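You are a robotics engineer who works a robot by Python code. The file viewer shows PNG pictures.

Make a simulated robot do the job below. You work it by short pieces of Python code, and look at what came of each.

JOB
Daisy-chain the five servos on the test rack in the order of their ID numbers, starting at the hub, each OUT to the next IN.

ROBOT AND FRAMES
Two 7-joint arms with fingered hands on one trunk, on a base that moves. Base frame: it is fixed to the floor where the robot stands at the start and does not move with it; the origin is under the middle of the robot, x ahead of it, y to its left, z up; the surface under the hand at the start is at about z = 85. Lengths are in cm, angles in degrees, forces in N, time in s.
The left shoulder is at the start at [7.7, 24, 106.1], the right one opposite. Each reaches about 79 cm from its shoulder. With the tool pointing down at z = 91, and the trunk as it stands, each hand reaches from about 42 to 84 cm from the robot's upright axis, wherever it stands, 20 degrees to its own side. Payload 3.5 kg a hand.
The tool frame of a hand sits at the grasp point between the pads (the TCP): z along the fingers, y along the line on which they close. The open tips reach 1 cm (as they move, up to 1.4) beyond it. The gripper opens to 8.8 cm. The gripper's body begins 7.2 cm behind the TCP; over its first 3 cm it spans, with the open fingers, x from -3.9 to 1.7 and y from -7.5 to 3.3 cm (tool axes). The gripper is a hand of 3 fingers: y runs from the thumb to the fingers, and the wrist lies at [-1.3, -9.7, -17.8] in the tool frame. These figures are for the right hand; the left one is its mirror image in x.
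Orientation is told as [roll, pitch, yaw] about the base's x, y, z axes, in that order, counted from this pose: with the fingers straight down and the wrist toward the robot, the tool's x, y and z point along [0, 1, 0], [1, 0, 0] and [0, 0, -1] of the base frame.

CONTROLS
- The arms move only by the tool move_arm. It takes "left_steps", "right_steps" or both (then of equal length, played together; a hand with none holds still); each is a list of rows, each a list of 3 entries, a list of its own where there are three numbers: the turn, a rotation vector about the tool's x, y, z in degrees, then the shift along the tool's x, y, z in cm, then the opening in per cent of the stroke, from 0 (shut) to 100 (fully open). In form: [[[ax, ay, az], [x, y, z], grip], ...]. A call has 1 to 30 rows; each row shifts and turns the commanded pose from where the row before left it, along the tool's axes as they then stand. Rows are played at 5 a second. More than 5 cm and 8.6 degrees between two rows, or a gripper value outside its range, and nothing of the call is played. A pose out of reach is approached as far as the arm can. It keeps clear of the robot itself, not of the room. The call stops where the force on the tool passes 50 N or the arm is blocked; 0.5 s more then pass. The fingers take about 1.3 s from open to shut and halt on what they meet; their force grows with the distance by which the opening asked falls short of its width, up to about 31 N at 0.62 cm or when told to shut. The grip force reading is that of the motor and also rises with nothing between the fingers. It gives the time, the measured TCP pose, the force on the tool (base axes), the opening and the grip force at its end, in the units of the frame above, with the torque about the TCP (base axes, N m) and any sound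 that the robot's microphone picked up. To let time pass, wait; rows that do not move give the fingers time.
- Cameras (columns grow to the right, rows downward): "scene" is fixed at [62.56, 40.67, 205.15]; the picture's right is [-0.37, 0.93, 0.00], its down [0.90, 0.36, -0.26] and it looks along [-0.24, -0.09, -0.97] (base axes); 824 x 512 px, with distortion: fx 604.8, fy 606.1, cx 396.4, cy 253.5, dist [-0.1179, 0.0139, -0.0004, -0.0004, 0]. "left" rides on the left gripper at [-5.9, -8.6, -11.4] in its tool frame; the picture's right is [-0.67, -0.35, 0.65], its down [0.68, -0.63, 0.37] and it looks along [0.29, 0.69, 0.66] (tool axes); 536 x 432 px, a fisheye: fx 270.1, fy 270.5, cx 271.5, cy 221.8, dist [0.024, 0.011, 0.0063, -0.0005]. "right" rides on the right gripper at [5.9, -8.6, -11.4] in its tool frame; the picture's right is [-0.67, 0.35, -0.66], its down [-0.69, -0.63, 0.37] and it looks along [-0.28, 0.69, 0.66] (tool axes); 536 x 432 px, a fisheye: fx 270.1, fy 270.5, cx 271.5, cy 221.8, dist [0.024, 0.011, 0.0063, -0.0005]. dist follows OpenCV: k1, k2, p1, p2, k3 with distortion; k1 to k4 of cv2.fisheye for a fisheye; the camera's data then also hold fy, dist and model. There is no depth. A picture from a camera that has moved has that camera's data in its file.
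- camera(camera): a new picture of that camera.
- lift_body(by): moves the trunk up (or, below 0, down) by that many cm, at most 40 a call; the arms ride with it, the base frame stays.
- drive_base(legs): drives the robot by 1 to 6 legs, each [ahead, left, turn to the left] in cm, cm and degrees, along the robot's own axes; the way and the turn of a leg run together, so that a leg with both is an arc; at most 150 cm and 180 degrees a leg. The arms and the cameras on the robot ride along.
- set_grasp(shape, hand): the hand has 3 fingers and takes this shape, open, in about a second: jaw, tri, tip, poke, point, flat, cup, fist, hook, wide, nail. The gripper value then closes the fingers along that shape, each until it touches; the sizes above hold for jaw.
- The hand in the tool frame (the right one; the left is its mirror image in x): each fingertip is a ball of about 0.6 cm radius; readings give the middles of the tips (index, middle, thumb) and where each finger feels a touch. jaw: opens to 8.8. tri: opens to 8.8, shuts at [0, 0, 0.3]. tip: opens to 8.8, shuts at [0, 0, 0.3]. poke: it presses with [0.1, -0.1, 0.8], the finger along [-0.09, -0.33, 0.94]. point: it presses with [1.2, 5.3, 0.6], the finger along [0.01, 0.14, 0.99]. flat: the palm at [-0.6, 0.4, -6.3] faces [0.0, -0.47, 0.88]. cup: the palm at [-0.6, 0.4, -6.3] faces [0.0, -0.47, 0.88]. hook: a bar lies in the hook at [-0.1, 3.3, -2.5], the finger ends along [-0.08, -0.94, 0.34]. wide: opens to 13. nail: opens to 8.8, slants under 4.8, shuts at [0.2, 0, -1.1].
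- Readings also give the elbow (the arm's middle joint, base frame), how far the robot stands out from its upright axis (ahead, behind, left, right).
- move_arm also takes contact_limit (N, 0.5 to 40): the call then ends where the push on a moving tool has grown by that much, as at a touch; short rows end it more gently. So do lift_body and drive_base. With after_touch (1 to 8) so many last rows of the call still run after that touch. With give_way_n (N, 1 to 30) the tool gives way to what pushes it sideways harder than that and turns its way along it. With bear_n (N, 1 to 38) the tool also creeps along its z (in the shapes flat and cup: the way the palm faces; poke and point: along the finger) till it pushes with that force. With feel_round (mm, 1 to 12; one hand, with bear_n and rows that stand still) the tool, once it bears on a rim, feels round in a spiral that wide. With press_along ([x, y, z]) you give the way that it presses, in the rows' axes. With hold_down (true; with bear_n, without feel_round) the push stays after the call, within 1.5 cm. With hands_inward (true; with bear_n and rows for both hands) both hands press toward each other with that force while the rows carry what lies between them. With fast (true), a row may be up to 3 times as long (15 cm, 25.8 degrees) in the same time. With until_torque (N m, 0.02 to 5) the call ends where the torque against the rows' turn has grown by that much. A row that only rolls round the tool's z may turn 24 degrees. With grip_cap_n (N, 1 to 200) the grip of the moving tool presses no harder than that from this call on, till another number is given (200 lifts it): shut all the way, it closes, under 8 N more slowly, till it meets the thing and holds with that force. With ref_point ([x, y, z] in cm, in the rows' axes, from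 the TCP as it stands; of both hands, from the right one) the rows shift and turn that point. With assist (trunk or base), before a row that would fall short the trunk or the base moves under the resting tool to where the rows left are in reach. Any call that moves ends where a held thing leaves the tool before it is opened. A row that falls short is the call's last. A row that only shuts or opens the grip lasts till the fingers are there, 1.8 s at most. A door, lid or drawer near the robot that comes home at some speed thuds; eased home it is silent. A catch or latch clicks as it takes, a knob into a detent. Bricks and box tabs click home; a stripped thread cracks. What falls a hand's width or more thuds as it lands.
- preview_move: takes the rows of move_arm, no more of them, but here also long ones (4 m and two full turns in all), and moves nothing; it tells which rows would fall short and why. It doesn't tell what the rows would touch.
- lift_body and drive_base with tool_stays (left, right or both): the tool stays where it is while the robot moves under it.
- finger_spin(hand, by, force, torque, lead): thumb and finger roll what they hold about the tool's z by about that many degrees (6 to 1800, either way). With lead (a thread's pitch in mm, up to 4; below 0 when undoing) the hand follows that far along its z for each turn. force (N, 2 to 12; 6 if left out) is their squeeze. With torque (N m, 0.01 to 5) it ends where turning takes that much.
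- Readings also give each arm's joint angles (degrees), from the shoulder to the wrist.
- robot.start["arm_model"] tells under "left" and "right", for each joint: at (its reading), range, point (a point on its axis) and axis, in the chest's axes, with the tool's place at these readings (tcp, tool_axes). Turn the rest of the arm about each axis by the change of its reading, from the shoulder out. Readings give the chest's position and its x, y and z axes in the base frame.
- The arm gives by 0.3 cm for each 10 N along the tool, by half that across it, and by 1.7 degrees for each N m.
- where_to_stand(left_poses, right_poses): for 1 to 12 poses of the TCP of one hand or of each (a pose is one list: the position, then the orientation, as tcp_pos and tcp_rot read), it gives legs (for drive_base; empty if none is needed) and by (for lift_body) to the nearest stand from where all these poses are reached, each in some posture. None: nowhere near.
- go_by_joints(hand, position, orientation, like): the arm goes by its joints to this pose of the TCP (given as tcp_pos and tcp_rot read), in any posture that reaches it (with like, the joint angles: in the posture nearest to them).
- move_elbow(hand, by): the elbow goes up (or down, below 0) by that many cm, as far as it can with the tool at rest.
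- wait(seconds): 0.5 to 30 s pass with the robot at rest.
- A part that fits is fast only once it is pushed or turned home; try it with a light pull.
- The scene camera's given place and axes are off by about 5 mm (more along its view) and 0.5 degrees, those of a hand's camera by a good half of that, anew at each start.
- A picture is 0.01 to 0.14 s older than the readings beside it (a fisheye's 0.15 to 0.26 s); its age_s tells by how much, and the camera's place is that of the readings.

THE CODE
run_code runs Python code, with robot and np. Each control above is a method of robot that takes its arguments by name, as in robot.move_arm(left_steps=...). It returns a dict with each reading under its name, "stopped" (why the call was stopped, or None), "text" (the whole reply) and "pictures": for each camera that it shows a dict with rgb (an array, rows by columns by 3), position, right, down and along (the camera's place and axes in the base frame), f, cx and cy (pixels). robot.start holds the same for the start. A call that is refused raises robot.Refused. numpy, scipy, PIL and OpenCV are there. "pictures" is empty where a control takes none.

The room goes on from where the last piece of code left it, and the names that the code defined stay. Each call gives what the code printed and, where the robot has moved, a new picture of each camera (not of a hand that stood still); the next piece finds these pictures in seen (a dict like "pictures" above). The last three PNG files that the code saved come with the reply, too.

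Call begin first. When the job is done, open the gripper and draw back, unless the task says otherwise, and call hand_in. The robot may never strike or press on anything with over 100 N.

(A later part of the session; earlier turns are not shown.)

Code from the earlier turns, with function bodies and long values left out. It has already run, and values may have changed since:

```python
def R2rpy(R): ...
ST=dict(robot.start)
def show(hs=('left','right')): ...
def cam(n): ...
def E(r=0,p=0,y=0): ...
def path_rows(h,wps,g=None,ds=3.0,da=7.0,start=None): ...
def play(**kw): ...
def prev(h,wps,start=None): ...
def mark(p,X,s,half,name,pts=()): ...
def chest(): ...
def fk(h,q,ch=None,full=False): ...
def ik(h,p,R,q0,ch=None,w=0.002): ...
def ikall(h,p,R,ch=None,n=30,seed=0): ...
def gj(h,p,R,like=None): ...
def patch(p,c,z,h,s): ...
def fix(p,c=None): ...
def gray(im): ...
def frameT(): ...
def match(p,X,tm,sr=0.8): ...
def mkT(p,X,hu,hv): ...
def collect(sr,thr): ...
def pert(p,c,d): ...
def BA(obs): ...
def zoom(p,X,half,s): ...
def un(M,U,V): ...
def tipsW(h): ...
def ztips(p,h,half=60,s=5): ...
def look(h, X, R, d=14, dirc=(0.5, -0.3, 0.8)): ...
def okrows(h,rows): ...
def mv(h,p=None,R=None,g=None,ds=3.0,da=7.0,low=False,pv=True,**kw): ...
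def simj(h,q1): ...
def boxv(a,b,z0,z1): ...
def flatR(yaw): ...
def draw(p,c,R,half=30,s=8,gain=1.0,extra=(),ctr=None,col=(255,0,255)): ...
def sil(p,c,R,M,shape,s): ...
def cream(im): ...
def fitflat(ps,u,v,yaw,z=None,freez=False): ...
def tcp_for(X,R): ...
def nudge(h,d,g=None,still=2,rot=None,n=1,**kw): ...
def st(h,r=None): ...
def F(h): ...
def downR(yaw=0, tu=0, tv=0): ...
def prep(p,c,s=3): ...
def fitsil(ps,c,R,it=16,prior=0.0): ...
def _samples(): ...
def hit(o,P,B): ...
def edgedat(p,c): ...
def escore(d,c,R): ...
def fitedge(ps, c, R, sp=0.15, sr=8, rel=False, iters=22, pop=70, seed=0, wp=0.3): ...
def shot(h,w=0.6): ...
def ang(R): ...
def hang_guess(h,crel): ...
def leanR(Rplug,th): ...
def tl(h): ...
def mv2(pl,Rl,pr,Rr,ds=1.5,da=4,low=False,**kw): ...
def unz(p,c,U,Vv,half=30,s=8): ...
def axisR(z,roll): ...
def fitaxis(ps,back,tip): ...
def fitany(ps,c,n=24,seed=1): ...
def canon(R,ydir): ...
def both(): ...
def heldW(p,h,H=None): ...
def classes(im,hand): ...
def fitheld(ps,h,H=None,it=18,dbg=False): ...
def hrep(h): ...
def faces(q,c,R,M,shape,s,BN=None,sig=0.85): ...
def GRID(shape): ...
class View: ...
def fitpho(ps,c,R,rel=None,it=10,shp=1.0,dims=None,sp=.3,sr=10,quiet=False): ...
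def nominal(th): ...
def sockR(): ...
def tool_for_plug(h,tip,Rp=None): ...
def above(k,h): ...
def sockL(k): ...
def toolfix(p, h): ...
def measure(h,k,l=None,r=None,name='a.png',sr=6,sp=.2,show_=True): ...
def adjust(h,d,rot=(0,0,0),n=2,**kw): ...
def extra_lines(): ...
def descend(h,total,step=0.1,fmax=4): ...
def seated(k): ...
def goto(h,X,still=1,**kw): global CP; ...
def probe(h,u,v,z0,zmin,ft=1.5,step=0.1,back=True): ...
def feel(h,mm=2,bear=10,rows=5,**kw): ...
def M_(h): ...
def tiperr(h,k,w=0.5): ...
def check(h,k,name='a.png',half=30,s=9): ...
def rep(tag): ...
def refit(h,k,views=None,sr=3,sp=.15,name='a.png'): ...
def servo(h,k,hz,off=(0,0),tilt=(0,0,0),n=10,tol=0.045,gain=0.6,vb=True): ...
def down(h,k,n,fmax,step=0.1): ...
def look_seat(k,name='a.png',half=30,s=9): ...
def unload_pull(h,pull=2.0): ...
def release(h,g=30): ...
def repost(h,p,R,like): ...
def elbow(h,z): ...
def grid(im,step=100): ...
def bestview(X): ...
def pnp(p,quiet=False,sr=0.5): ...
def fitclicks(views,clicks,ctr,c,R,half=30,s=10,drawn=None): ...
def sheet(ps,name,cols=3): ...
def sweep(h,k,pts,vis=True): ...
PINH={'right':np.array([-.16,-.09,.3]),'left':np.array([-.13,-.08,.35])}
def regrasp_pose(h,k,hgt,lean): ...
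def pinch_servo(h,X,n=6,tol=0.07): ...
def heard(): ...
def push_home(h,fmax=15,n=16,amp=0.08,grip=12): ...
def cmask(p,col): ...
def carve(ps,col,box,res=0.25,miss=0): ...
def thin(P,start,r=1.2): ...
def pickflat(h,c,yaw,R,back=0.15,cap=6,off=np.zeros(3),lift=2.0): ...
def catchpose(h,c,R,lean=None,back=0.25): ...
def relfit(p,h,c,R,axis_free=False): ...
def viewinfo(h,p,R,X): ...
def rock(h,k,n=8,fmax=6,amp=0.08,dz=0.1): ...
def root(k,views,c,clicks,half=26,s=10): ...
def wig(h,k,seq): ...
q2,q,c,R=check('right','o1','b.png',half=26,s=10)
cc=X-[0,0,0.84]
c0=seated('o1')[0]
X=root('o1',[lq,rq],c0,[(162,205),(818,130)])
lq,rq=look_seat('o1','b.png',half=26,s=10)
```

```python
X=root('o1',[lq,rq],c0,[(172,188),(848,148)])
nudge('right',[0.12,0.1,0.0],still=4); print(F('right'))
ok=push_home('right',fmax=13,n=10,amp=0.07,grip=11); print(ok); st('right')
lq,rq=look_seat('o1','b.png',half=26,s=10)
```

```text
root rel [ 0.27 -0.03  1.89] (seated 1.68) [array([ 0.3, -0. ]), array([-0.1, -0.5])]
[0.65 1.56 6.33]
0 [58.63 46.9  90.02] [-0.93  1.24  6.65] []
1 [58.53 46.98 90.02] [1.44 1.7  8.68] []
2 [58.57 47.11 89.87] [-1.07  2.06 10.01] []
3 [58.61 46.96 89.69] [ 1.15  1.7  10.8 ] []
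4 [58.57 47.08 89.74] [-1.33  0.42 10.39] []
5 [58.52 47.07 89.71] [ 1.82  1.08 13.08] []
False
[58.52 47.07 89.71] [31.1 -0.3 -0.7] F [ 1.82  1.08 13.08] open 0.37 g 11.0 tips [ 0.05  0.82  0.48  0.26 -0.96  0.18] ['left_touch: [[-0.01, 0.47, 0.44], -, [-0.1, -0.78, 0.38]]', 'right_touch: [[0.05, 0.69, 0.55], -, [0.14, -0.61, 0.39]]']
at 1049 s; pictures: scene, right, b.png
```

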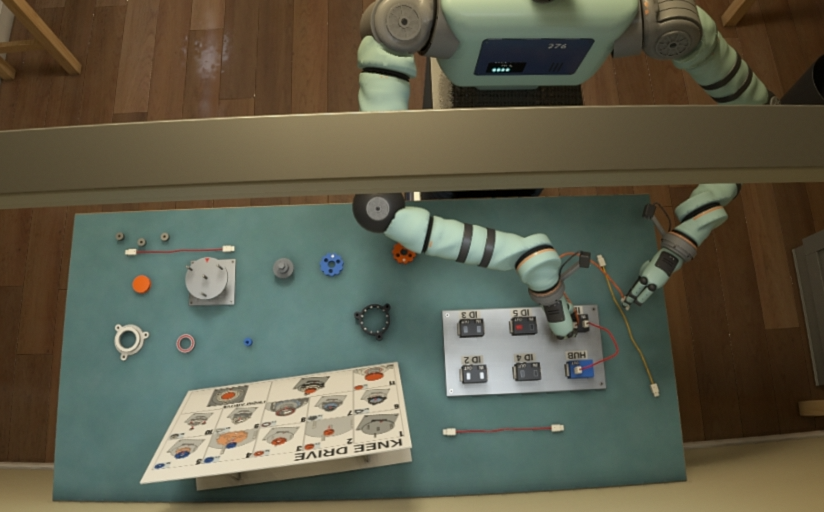

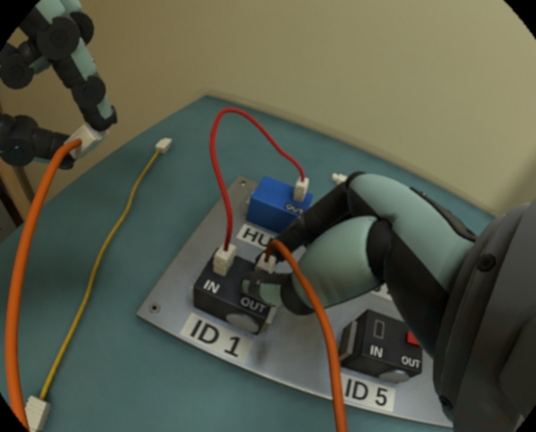

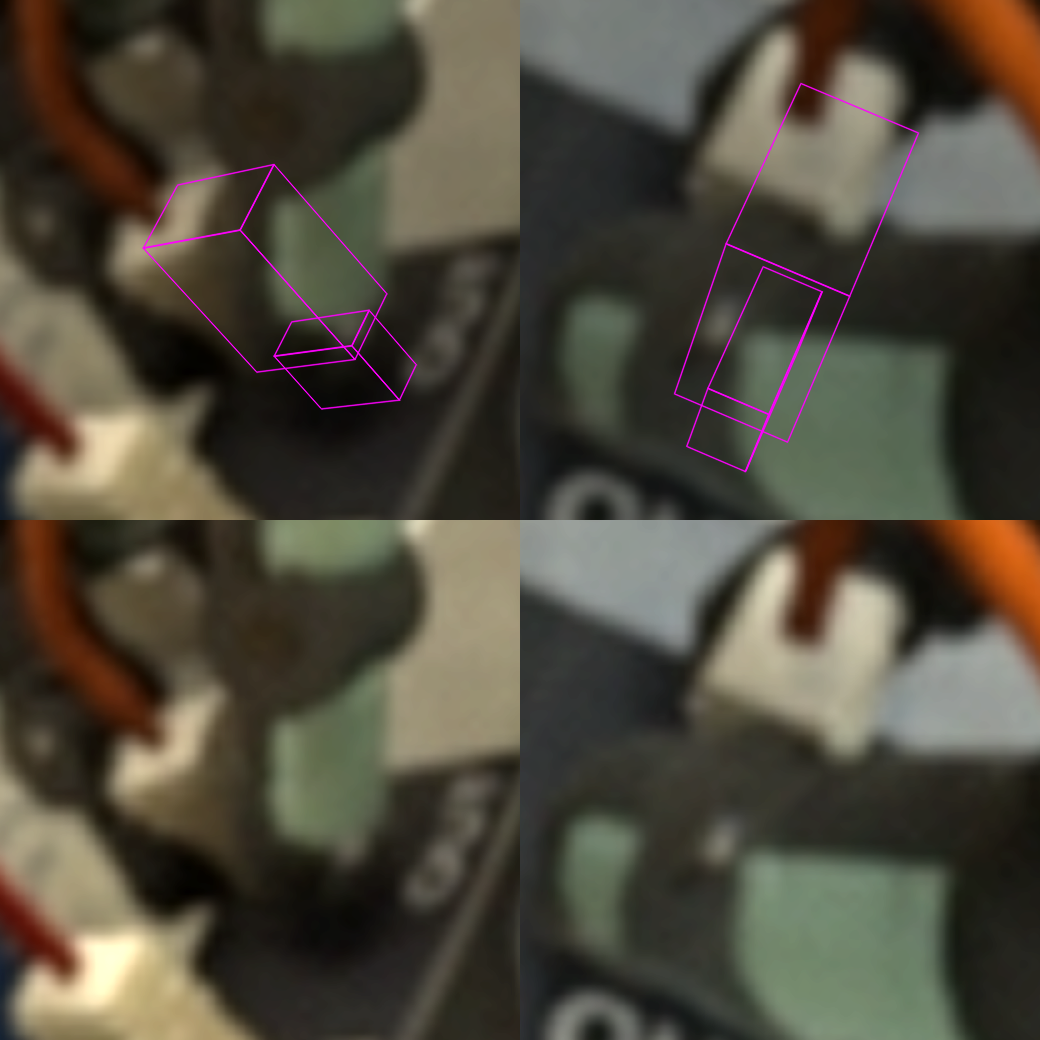

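```python
def unload(h,to=1.5,n=10,lat=0.03):
    for i in range(n):
        f=F(h)
        if f[2]<to: break
        l=np.clip(f[:2]*lat,-.08,.08); nudge(h,[l[0],0,min(0.2,max(0.06,f[2]*0.025))],still=3); print(F(h),end='; ')
    print()
nudge('right',[0,-0.1,0.15],still=2,grip_cap_n=7); unload('right',2.0); st('right')
lq,rq=look_seat('o1','b.png',half=26,s=10)
```

```text
[0.22 1.48 6.41]; [-0.12  1.38  2.78]; [0.43 1.09 2.17]; [0.2  0.98 2.52]; [-0.01  1.53  0.48]; 
[58.44 46.96 89.87] [30.9  0.  -0.8] F [-0.01  1.53  0.48] open 0.42 g 7.2 tips [ 0.06  0.96  0.46  0.11 -1.08  0.31] ['left_touch: [[-0.1, 0.57, 0.34], -, [-0.15, -0.72, 0.29]]', 'right_touch: [[0.13, 0.51, 0.43], -, [0.02, -0.74, 0.31]]']
at 1055 s; pictures: scene, b.png
```

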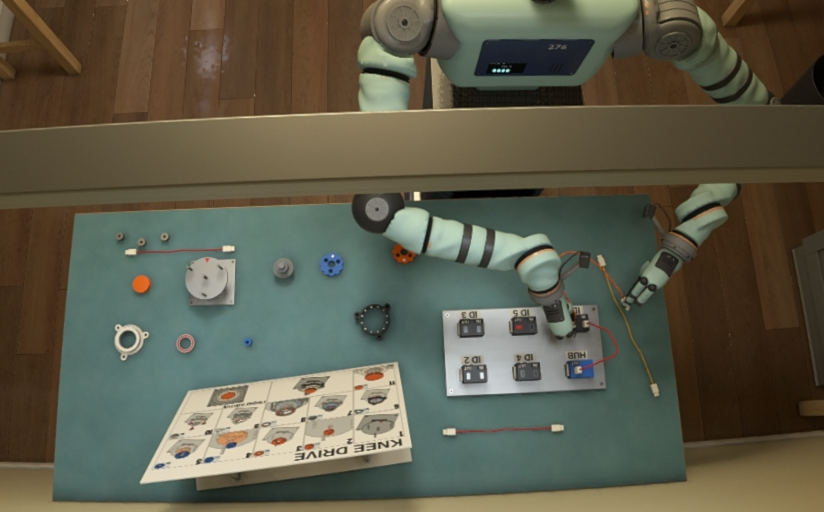

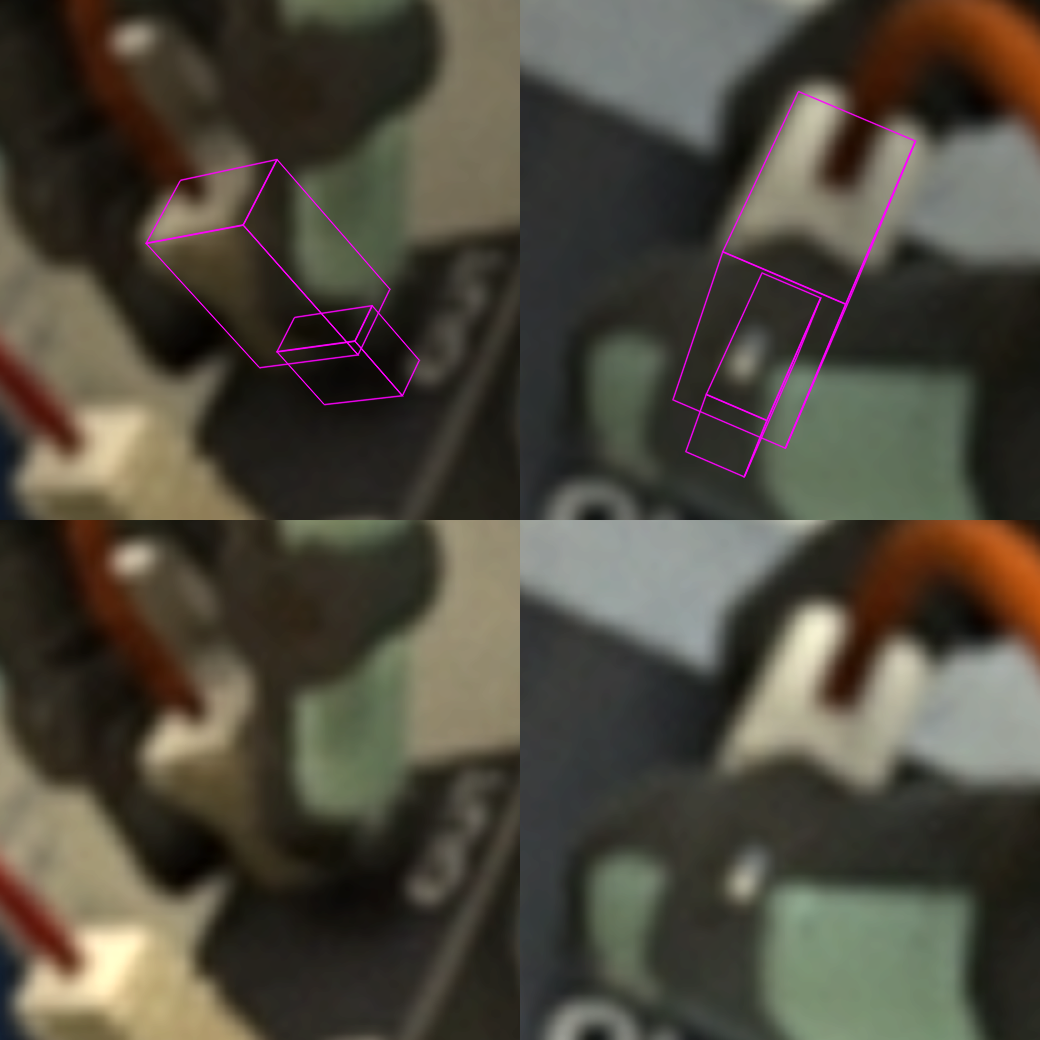

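```python
X=root('o1',[lq,rq],c0,[(200,197),(830,178)])
c1=seated('i1')[0]
sheet([draw(p,*seated('i1'),gain=1.3,half=26,s=10) for p in (lq,rq)]+[draw(p,c1,None,gain=1.3,half=26,s=10) for p in (lq,rq)],'b.png',2)
```

```text
root rel [ 0.08 -0.01  1.74] (seated 1.68) [array([-0.,  0.]), array([0., 0.])]
at 1055 s; pictures: b.png
```

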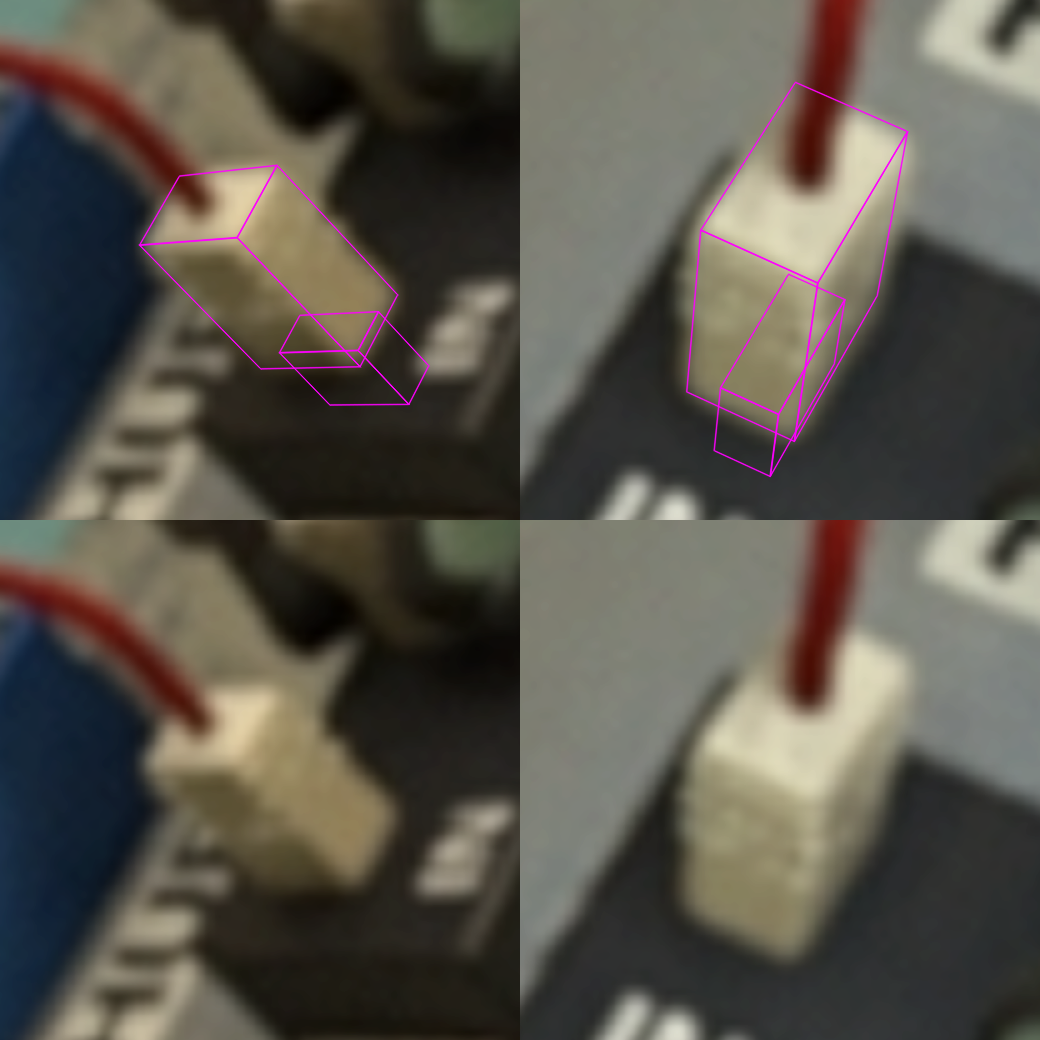

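```python
SOUNDS=[]
def upd(r):
    for k,v in r.items():
        if k!='pictures': ST[k]=v
    hs=[l for l in r.get('text','').split('\n') if l.startswith('heard')]
    if hs: SOUNDS.append((r.get('time',ST.get('clock')),hs)); print('***',hs)
    return r
nudge('right',[0,0,0],g=28,still=3); st('right')
lq,rq=look_seat('o1','a.png',half=26,s=10)
PINH['right']=np.array([-0.12,-0.09,0.32])
pinch_servo('right',above('o1',1.3),n=5,tol=0.09)
lq,rq=look_seat('o1','b.png',half=26,s=10)
```

```text
[58.45 46.91 89.86] [30.9  0.  -0.8] F [-0.14  0.36 -0.06] open 2.4 g 0.0 tips [-0.05  1.91  0.32 -0.03 -1.87  0.27] ['left_touch: [[-0.15, 0.55, 0.47], -, [-0.09, -0.68, 0.36]]']
pnp left ['Ti1', 'Ti5'] [ 0.03  0.13  0.06 -0.03 -0.01  0.  ] rms 0.04
pinch err [-0.09  0.05 -0.29]
pinch err [-0.06  0.12 -0.48]
pinch err [ 0.17 -0.06  0.06]
pinch err [ 0.2  -0.08 -0.1 ]
pinch err [-0.09  0.07  0.06]
at 1063 s; pictures: scene, right, a.png, b.png
```

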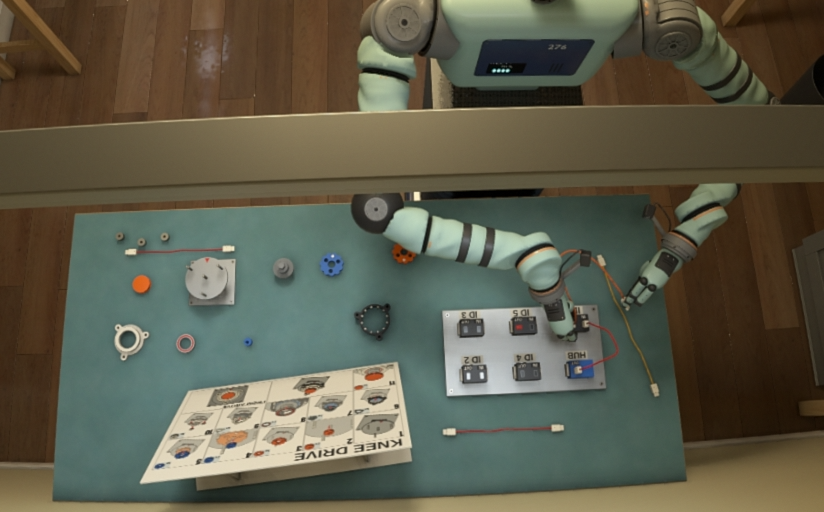

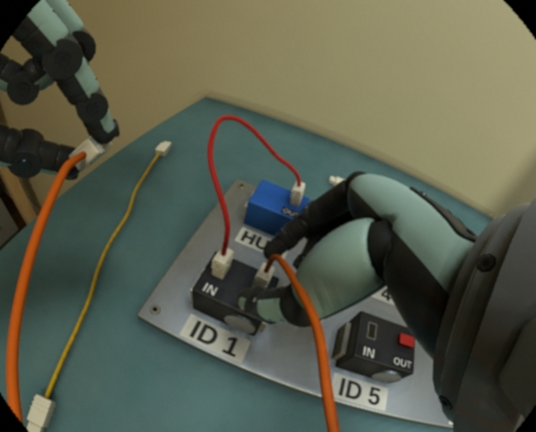

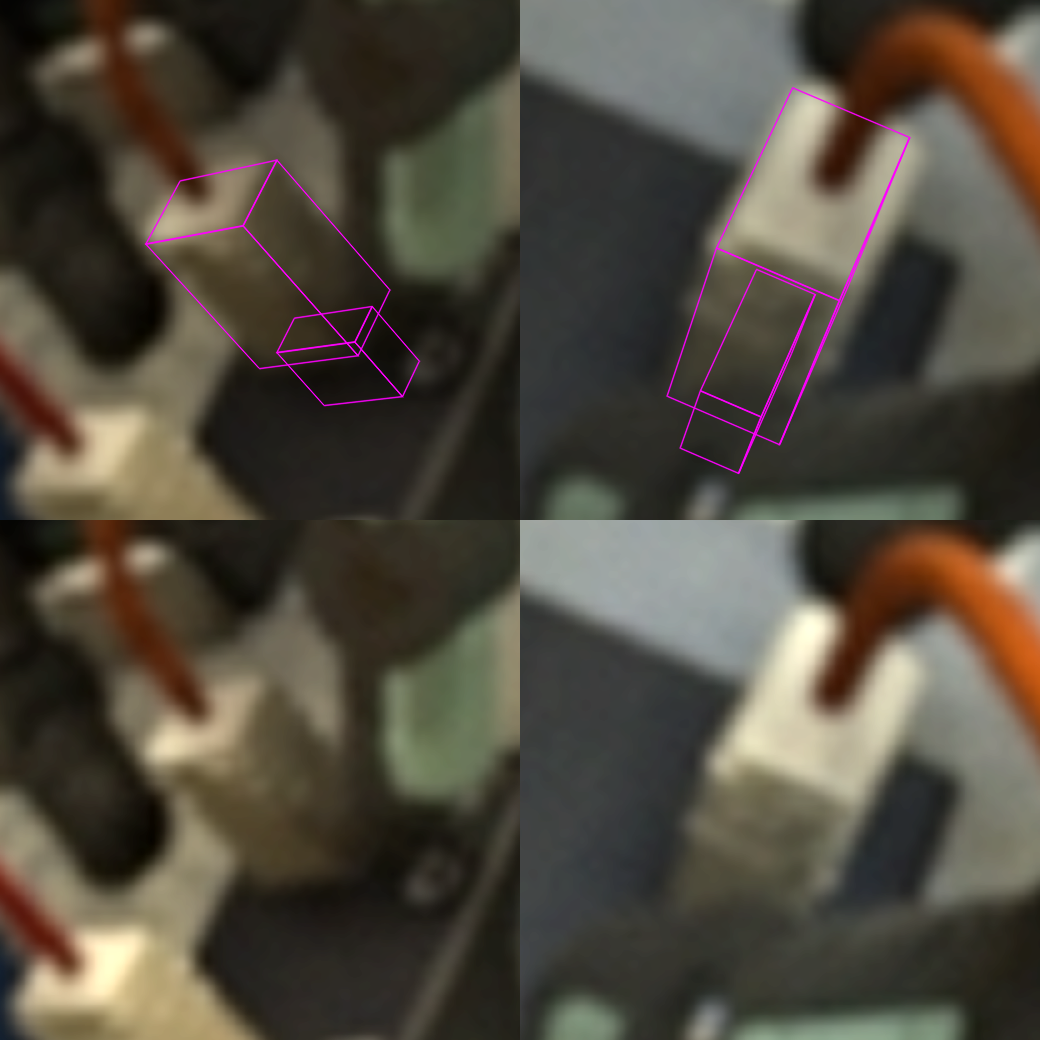

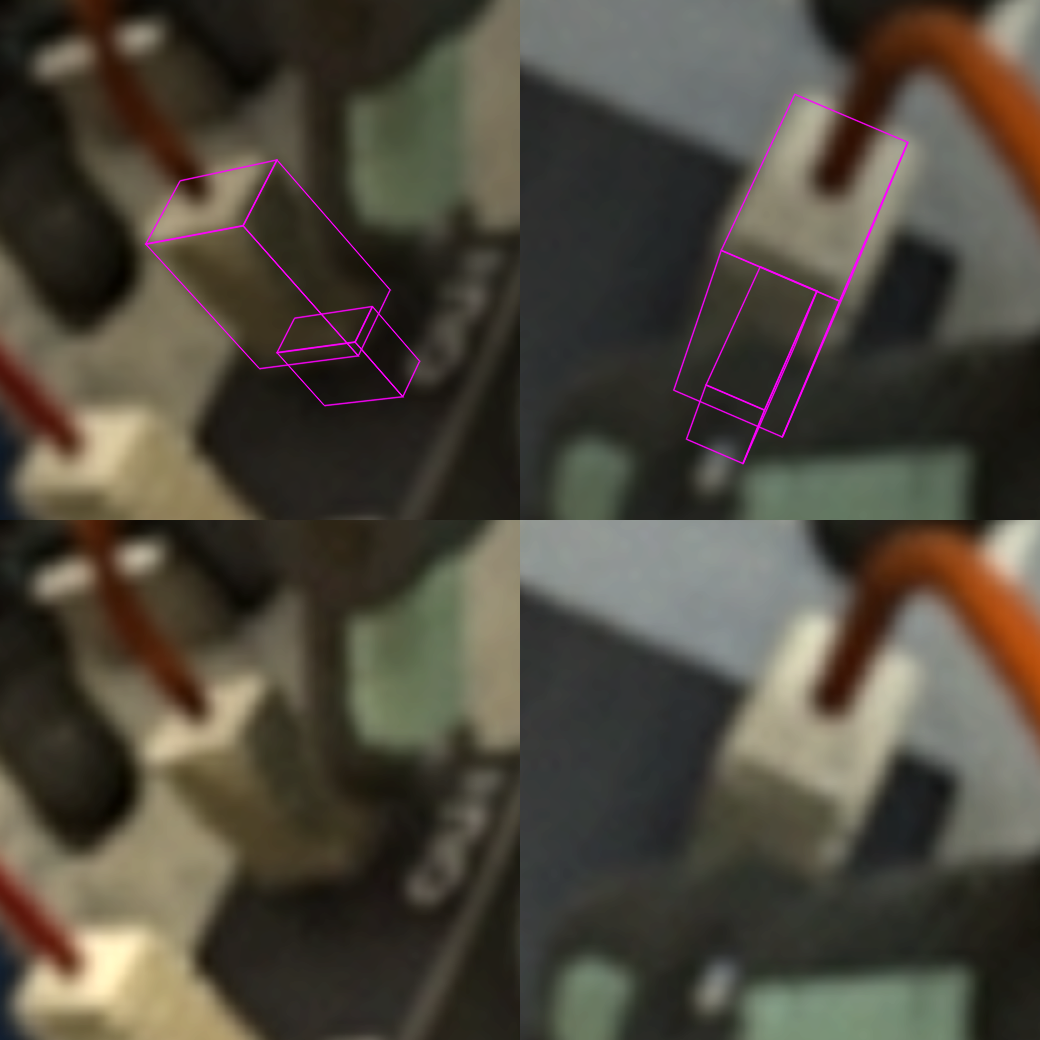

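```python
nudge('right',[0,0,0],g=0,still=4,grip_cap_n=8); st('right')
ok=push_home('right',fmax=15,n=12,amp=0.05,grip=12); print(ok); st('right')
lq,rq=look_seat('o1','b.png',half=26,s=10)
```

```text
[58.68 46.9  90.29] [31.   0.1 -0.8] F [-0.47  0.18  0.37] open 0.45 g 7.6 tips [-0.02  1.06  0.38  0.01 -0.95  0.33] ['left_touch: [[-0.05, 0.57, 0.46], -, [-0.06, -0.76, 0.29]]', 'right_touch: [[0.02, 0.7, 0.25], -, [0.05, -0.6, 0.3]]']
0 [58.5  46.76 90.28] [-0.7   0.86  2.84] []
1 [58.5  46.8  90.21] [0.86 0.22 3.45] []
2 [58.41 46.91 90.37] [-0.91  1.18  6.93] []
3 [58.45 46.81 90.19] [0.69 0.94 7.44] []
4 [58.51 46.82 90.14] [-1.4   0.48  9.09] []
5 [58.42 46.87 90.04] [ 0.63  0.83 10.97] []
6 [58.47 46.87 90.  ] [-1.63  0.94 11.98] []
7 [58.3  46.85 89.91] [ 0.55  0.29 13.56] []
8 [58.39 46.91 89.82] [-2.13 -0.3  13.62] []
9 [58.53 47.   89.64] [ 0.03 -0.78 13.79] []
10 [58.54 46.96 89.61] [-0.28  0.76 17.  ] []
False
[58.54 46.96 89.61] [31.2 -0.4 -0.8] F [-0.28  0.76 17.  ] open 0.41 g 11.7 tips [ 0.09  0.86  0.44  0.18 -0.87  0.35] ['left_touch: [[-0.09, 0.54, 0.45], -, [-0.17, -0.71, 0.4]]', 'right_touch: [[0.04, 0.67, 0.49], -, [0.21, -0.62, 0.26]]']
at 1076 s; pictures: scene, right, b.png
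```

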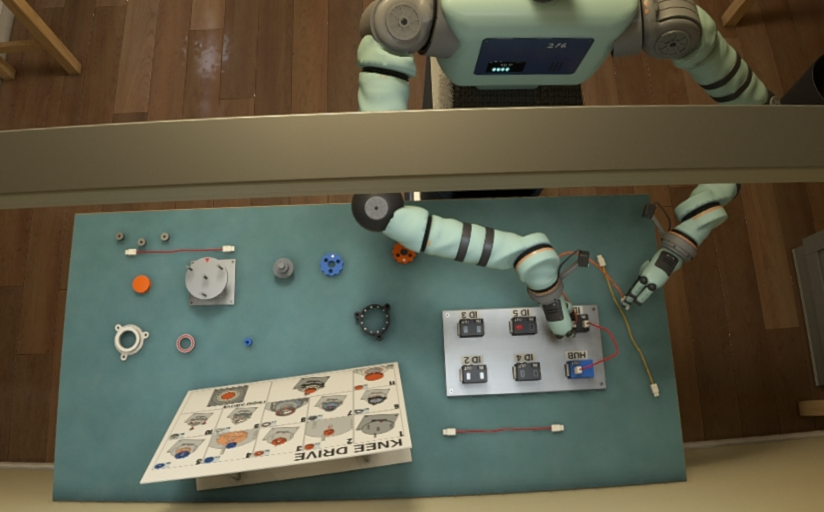

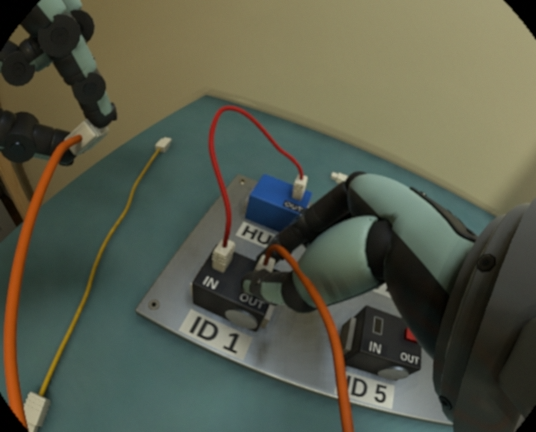

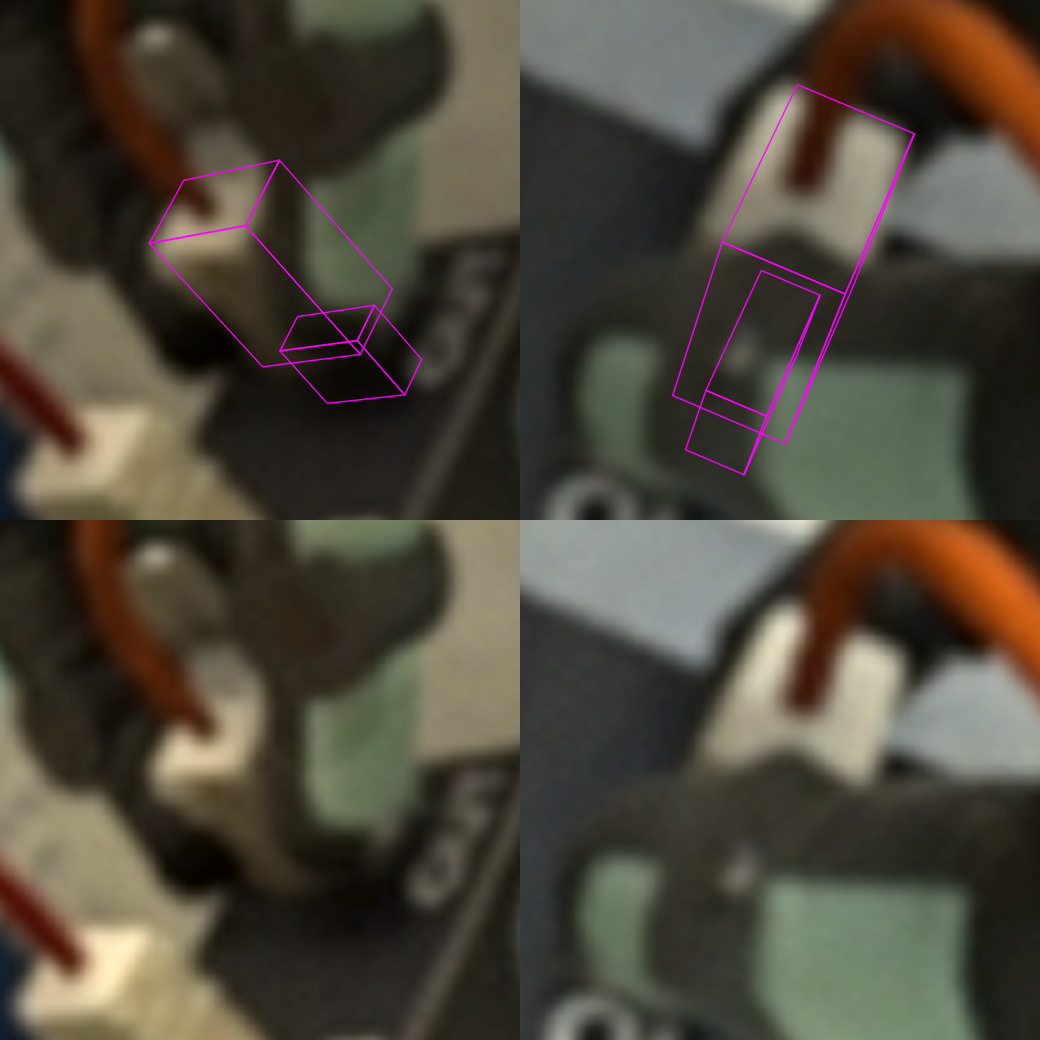

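```python
nudge('right',[0,0,0.4],still=2); print(F('right'))
unload_pull('right',3.5); st('right')
nudge('right',[0,0,0],g=28,still=3)
lq,rq=look_seat('o1','b.png',half=26,s=10)
```

```text
[-1.38  0.07  9.52]
[0.95 0.32 6.93] []; [-0.54 -0.55  4.31] []; [ 0.94 -0.3   3.53] []; [0.27 0.42 0.44] []; [ 0.   -0.17  0.07] []; [-0.68 -0.19 -0.03] []; [-0.57  0.03 -0.15] []; [-0.84 -0.02 -0.24] []; [-0.7  -0.07 -0.93] []; [-0.01  0.59 -1.8 ] []; [-0.28  0.07 -1.26] []; [ 0.11 -0.1  -1.4 ] []; [-0.36  0.77 -1.13] []; [-0.21 -0.05 -1.28] []; 
[58.42 46.94 90.39] [30.7  0.1 -0.8] F [-0.31  0.03 -1.4 ] open 0.55 g 8.1 tips [ 0.09  1.02  0.4  -0.15 -0.99  0.15] ['left_touch: [[-0.12, 0.5, 0.37], -, [-0.06, -0.7, 0.27]]', 'right_touch: [[0.09, 0.63, 0.38], -, [-0.07, -0.59, 0.26]]']
pnp left ['Ti1', 'Ti5'] [-0.01  0.06 -0.13  0.01  0.01  0.02] rms 0.04
at 1095 s; pictures: scene, right, b.png
```

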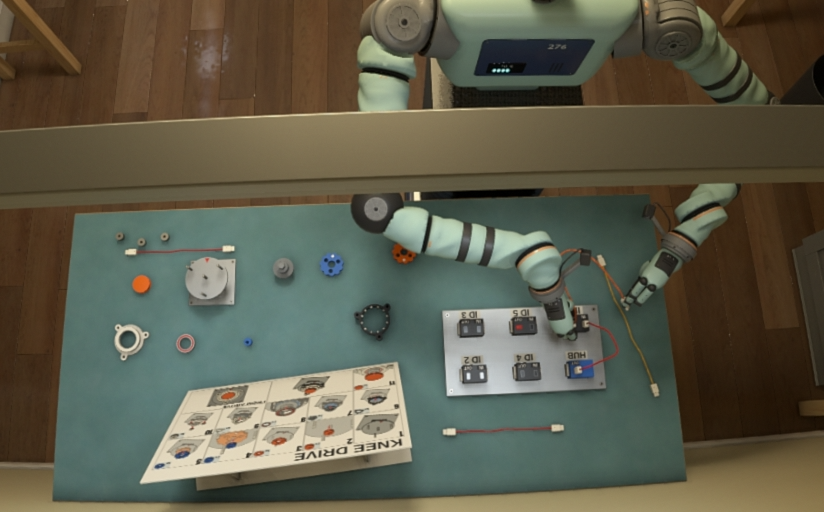

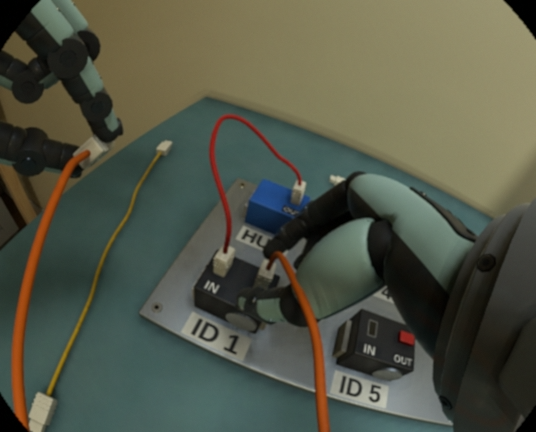

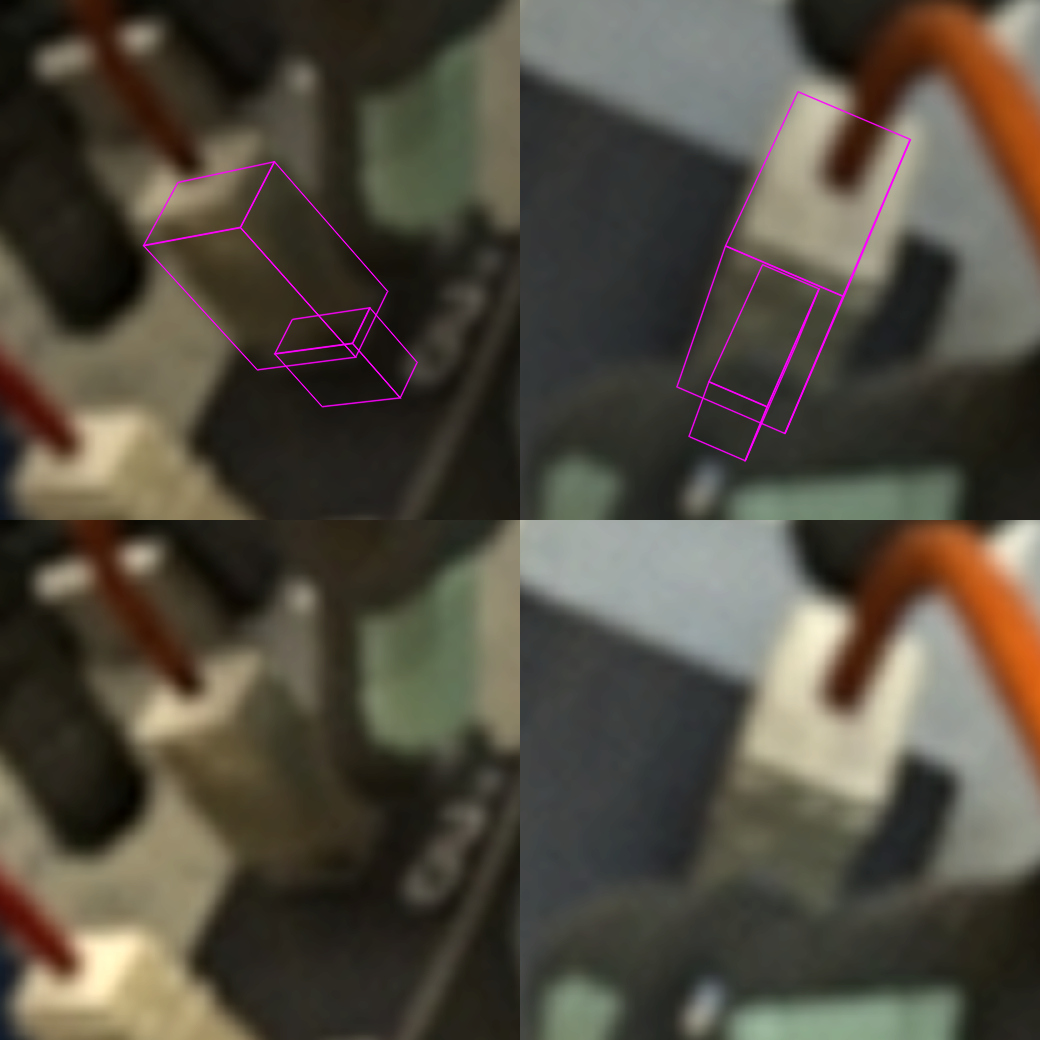

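```python
t,Q=regrasp_pose('right','o1',1.55,18); print(t,R2rpy(Q))
mv('right',t,Q,ds=0.3,da=3,low=True)
pinch_servo('right',above('o1',1.55),n=6,tol=0.09)
nudge('right',[0,0,0],g=0,still=4,grip_cap_n=10); st('right')
lq,rq=look_seat('o1','b.png',half=26,s=10); print(show())
```

```text
[58.56 46.85 90.5 ] [18.   0.   0.6]
pinch err [0.19 0.05 0.04]
pinch err [ 0.04 -0.06 -0.01]
[58.56 46.79 90.56] [18.2  0.   0.5] F [ 0.39 -0.27  0.61] open 0.0 g 9.7 tips [ 0.37  0.45  0.44 -0.09 -1.47  0.32] ['left_touch: [[-0.12, 0.49, 0.35], -, [0.0, -0.7, 0.23]]', 'right_touch: [[0.3, 0.08, 0.41], -, [0.02, -1.04, 0.42]]']
left [55.42 55.44 97.42] [ -0.1 -37.9 -37.8] F [ 0.67  0.03 -0.1 ] open 0.34 g 3.7 J [17.2, 57.0, -21.3, 120.4, 56.1, -29.0, 17.2]
right [58.55 46.79 90.57] [18.2  0.   0.5] F [-0.41 -0.69  1.6 ] open 0.0 g 9.7 J [75.3, 20.2, -74.4, 85.3, 56.6, -76.4, 116.3]
stopped None base [ 6.38 36.66] 23.7 clock 1100.2
None
at 1100 s; pictures: scene, right, b.png
```

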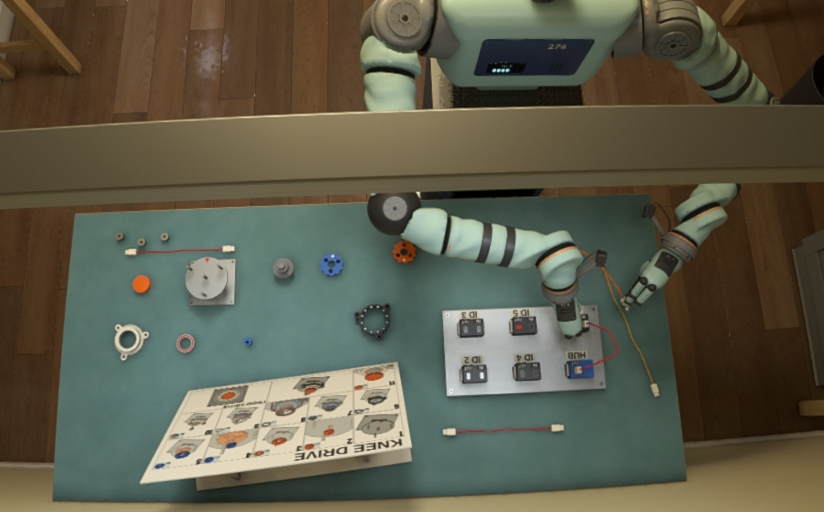

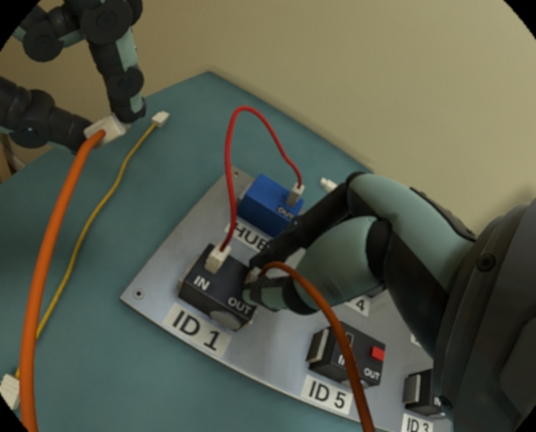

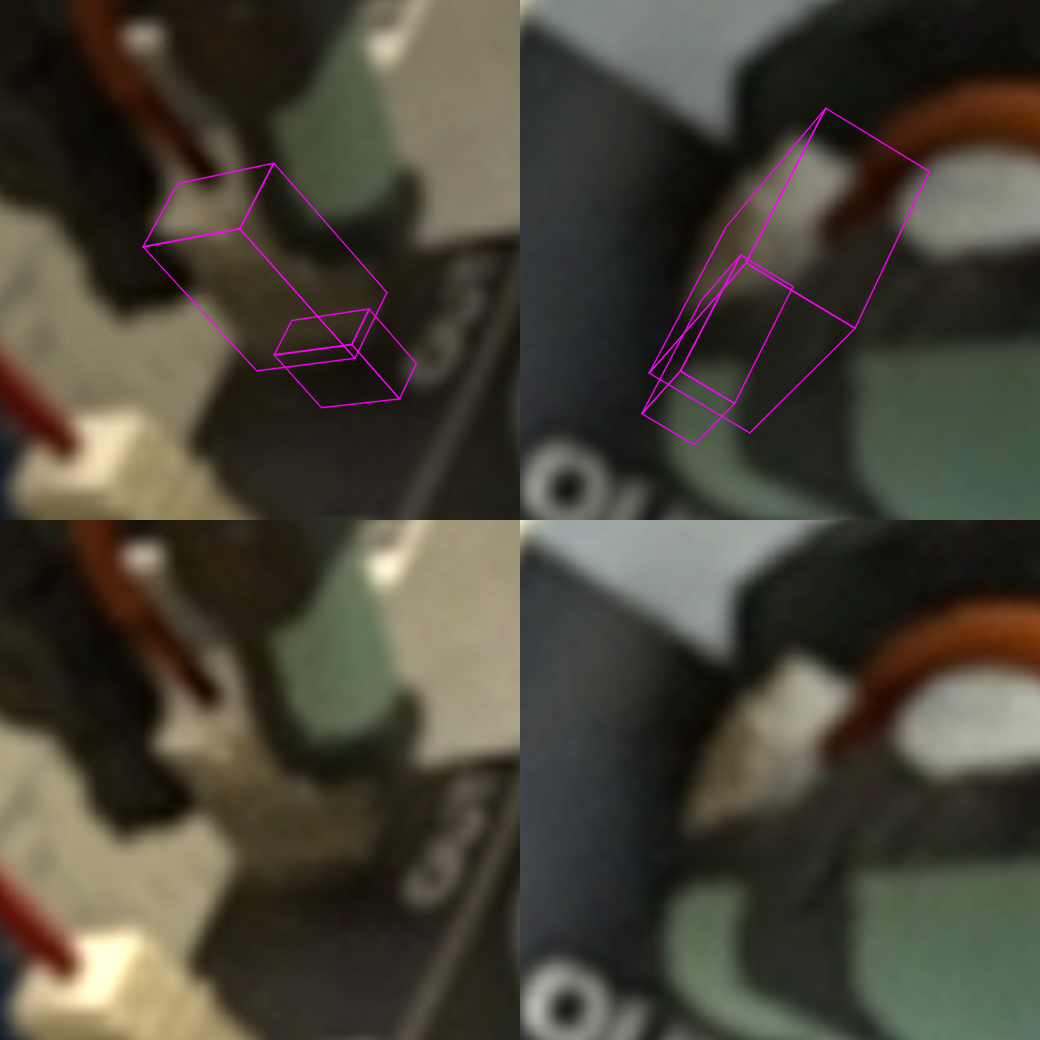

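```python
for d in (0.12,0.12,0.12,0.12):
    nudge('right',[d,0,-0.04],still=4); st('right')
    if F('right')[0]<-1.2: break
lq,rq=look_seat('o1','b.png',half=26,s=10)
```

```text
[58.71 46.67 90.53] [18.2  0.1  0.5] F [-1.32 -0.6   1.64] open 0.0 g 9.8 tips [ 0.37  0.45  0.44 -0.09 -1.47  0.32] ['left_touch: [[-0.12, 0.51, 0.38], -, [-0.06, -0.7, 0.28]]', 'right_touch: [[0.31, 0.1, 0.47], -, [0.01, -1.01, 0.43]]']
at 1102 s; pictures: scene, b.png
```

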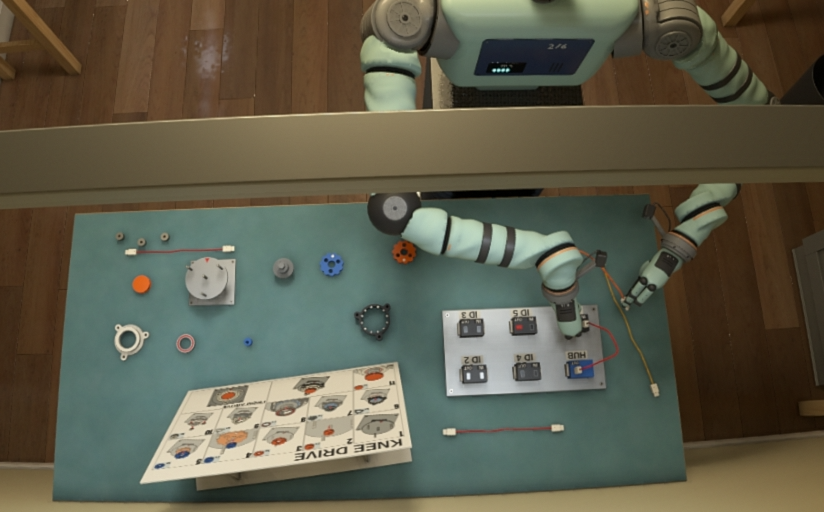

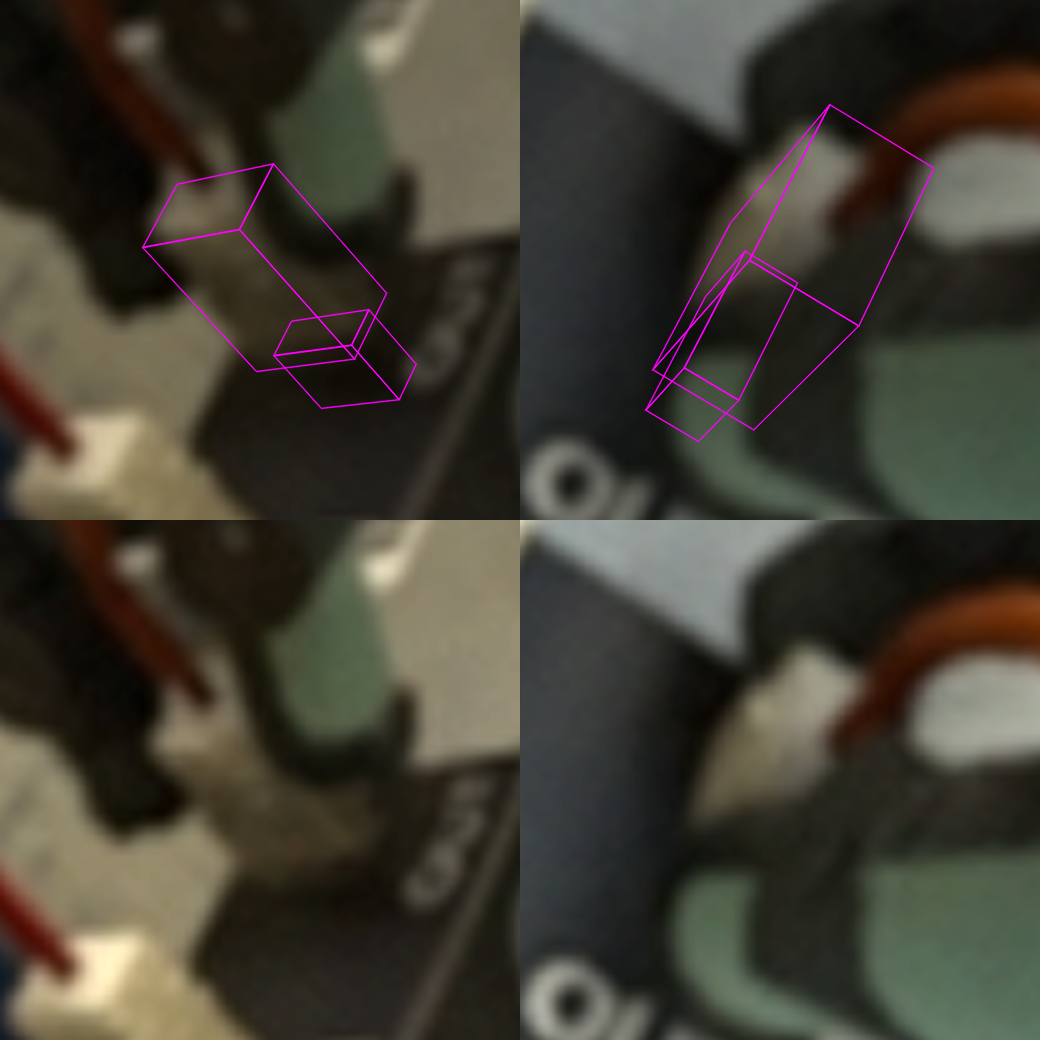

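```python
def avg(h,n=6):
    ps=[shot(h,0.5 if i==0 else 0) for i in range(n)]; p=dict(ps[0]); p['rgb']=np.mean([q['rgb'].astype(float) for q in ps],0).round().astype(np.uint8); return p
a1=pnp(avg('left'),True); a3=pnp(avg('right'),True)
mv('left',[57,56.5,97],E(0,-38,-70),ds=0.8,da=3); a2=pnp(avg('left'),True)
sheet([draw(p,*seated('o1'),gain=2.2,half=26,s=10) for p in (a1,a2,a3)]+[draw(p,c0,None,gain=2.2,half=26,s=10) for p in (a1,a2,a3)],'b.png',3)
```

```text
at 1106 s; pictures: scene, left, b.png
```

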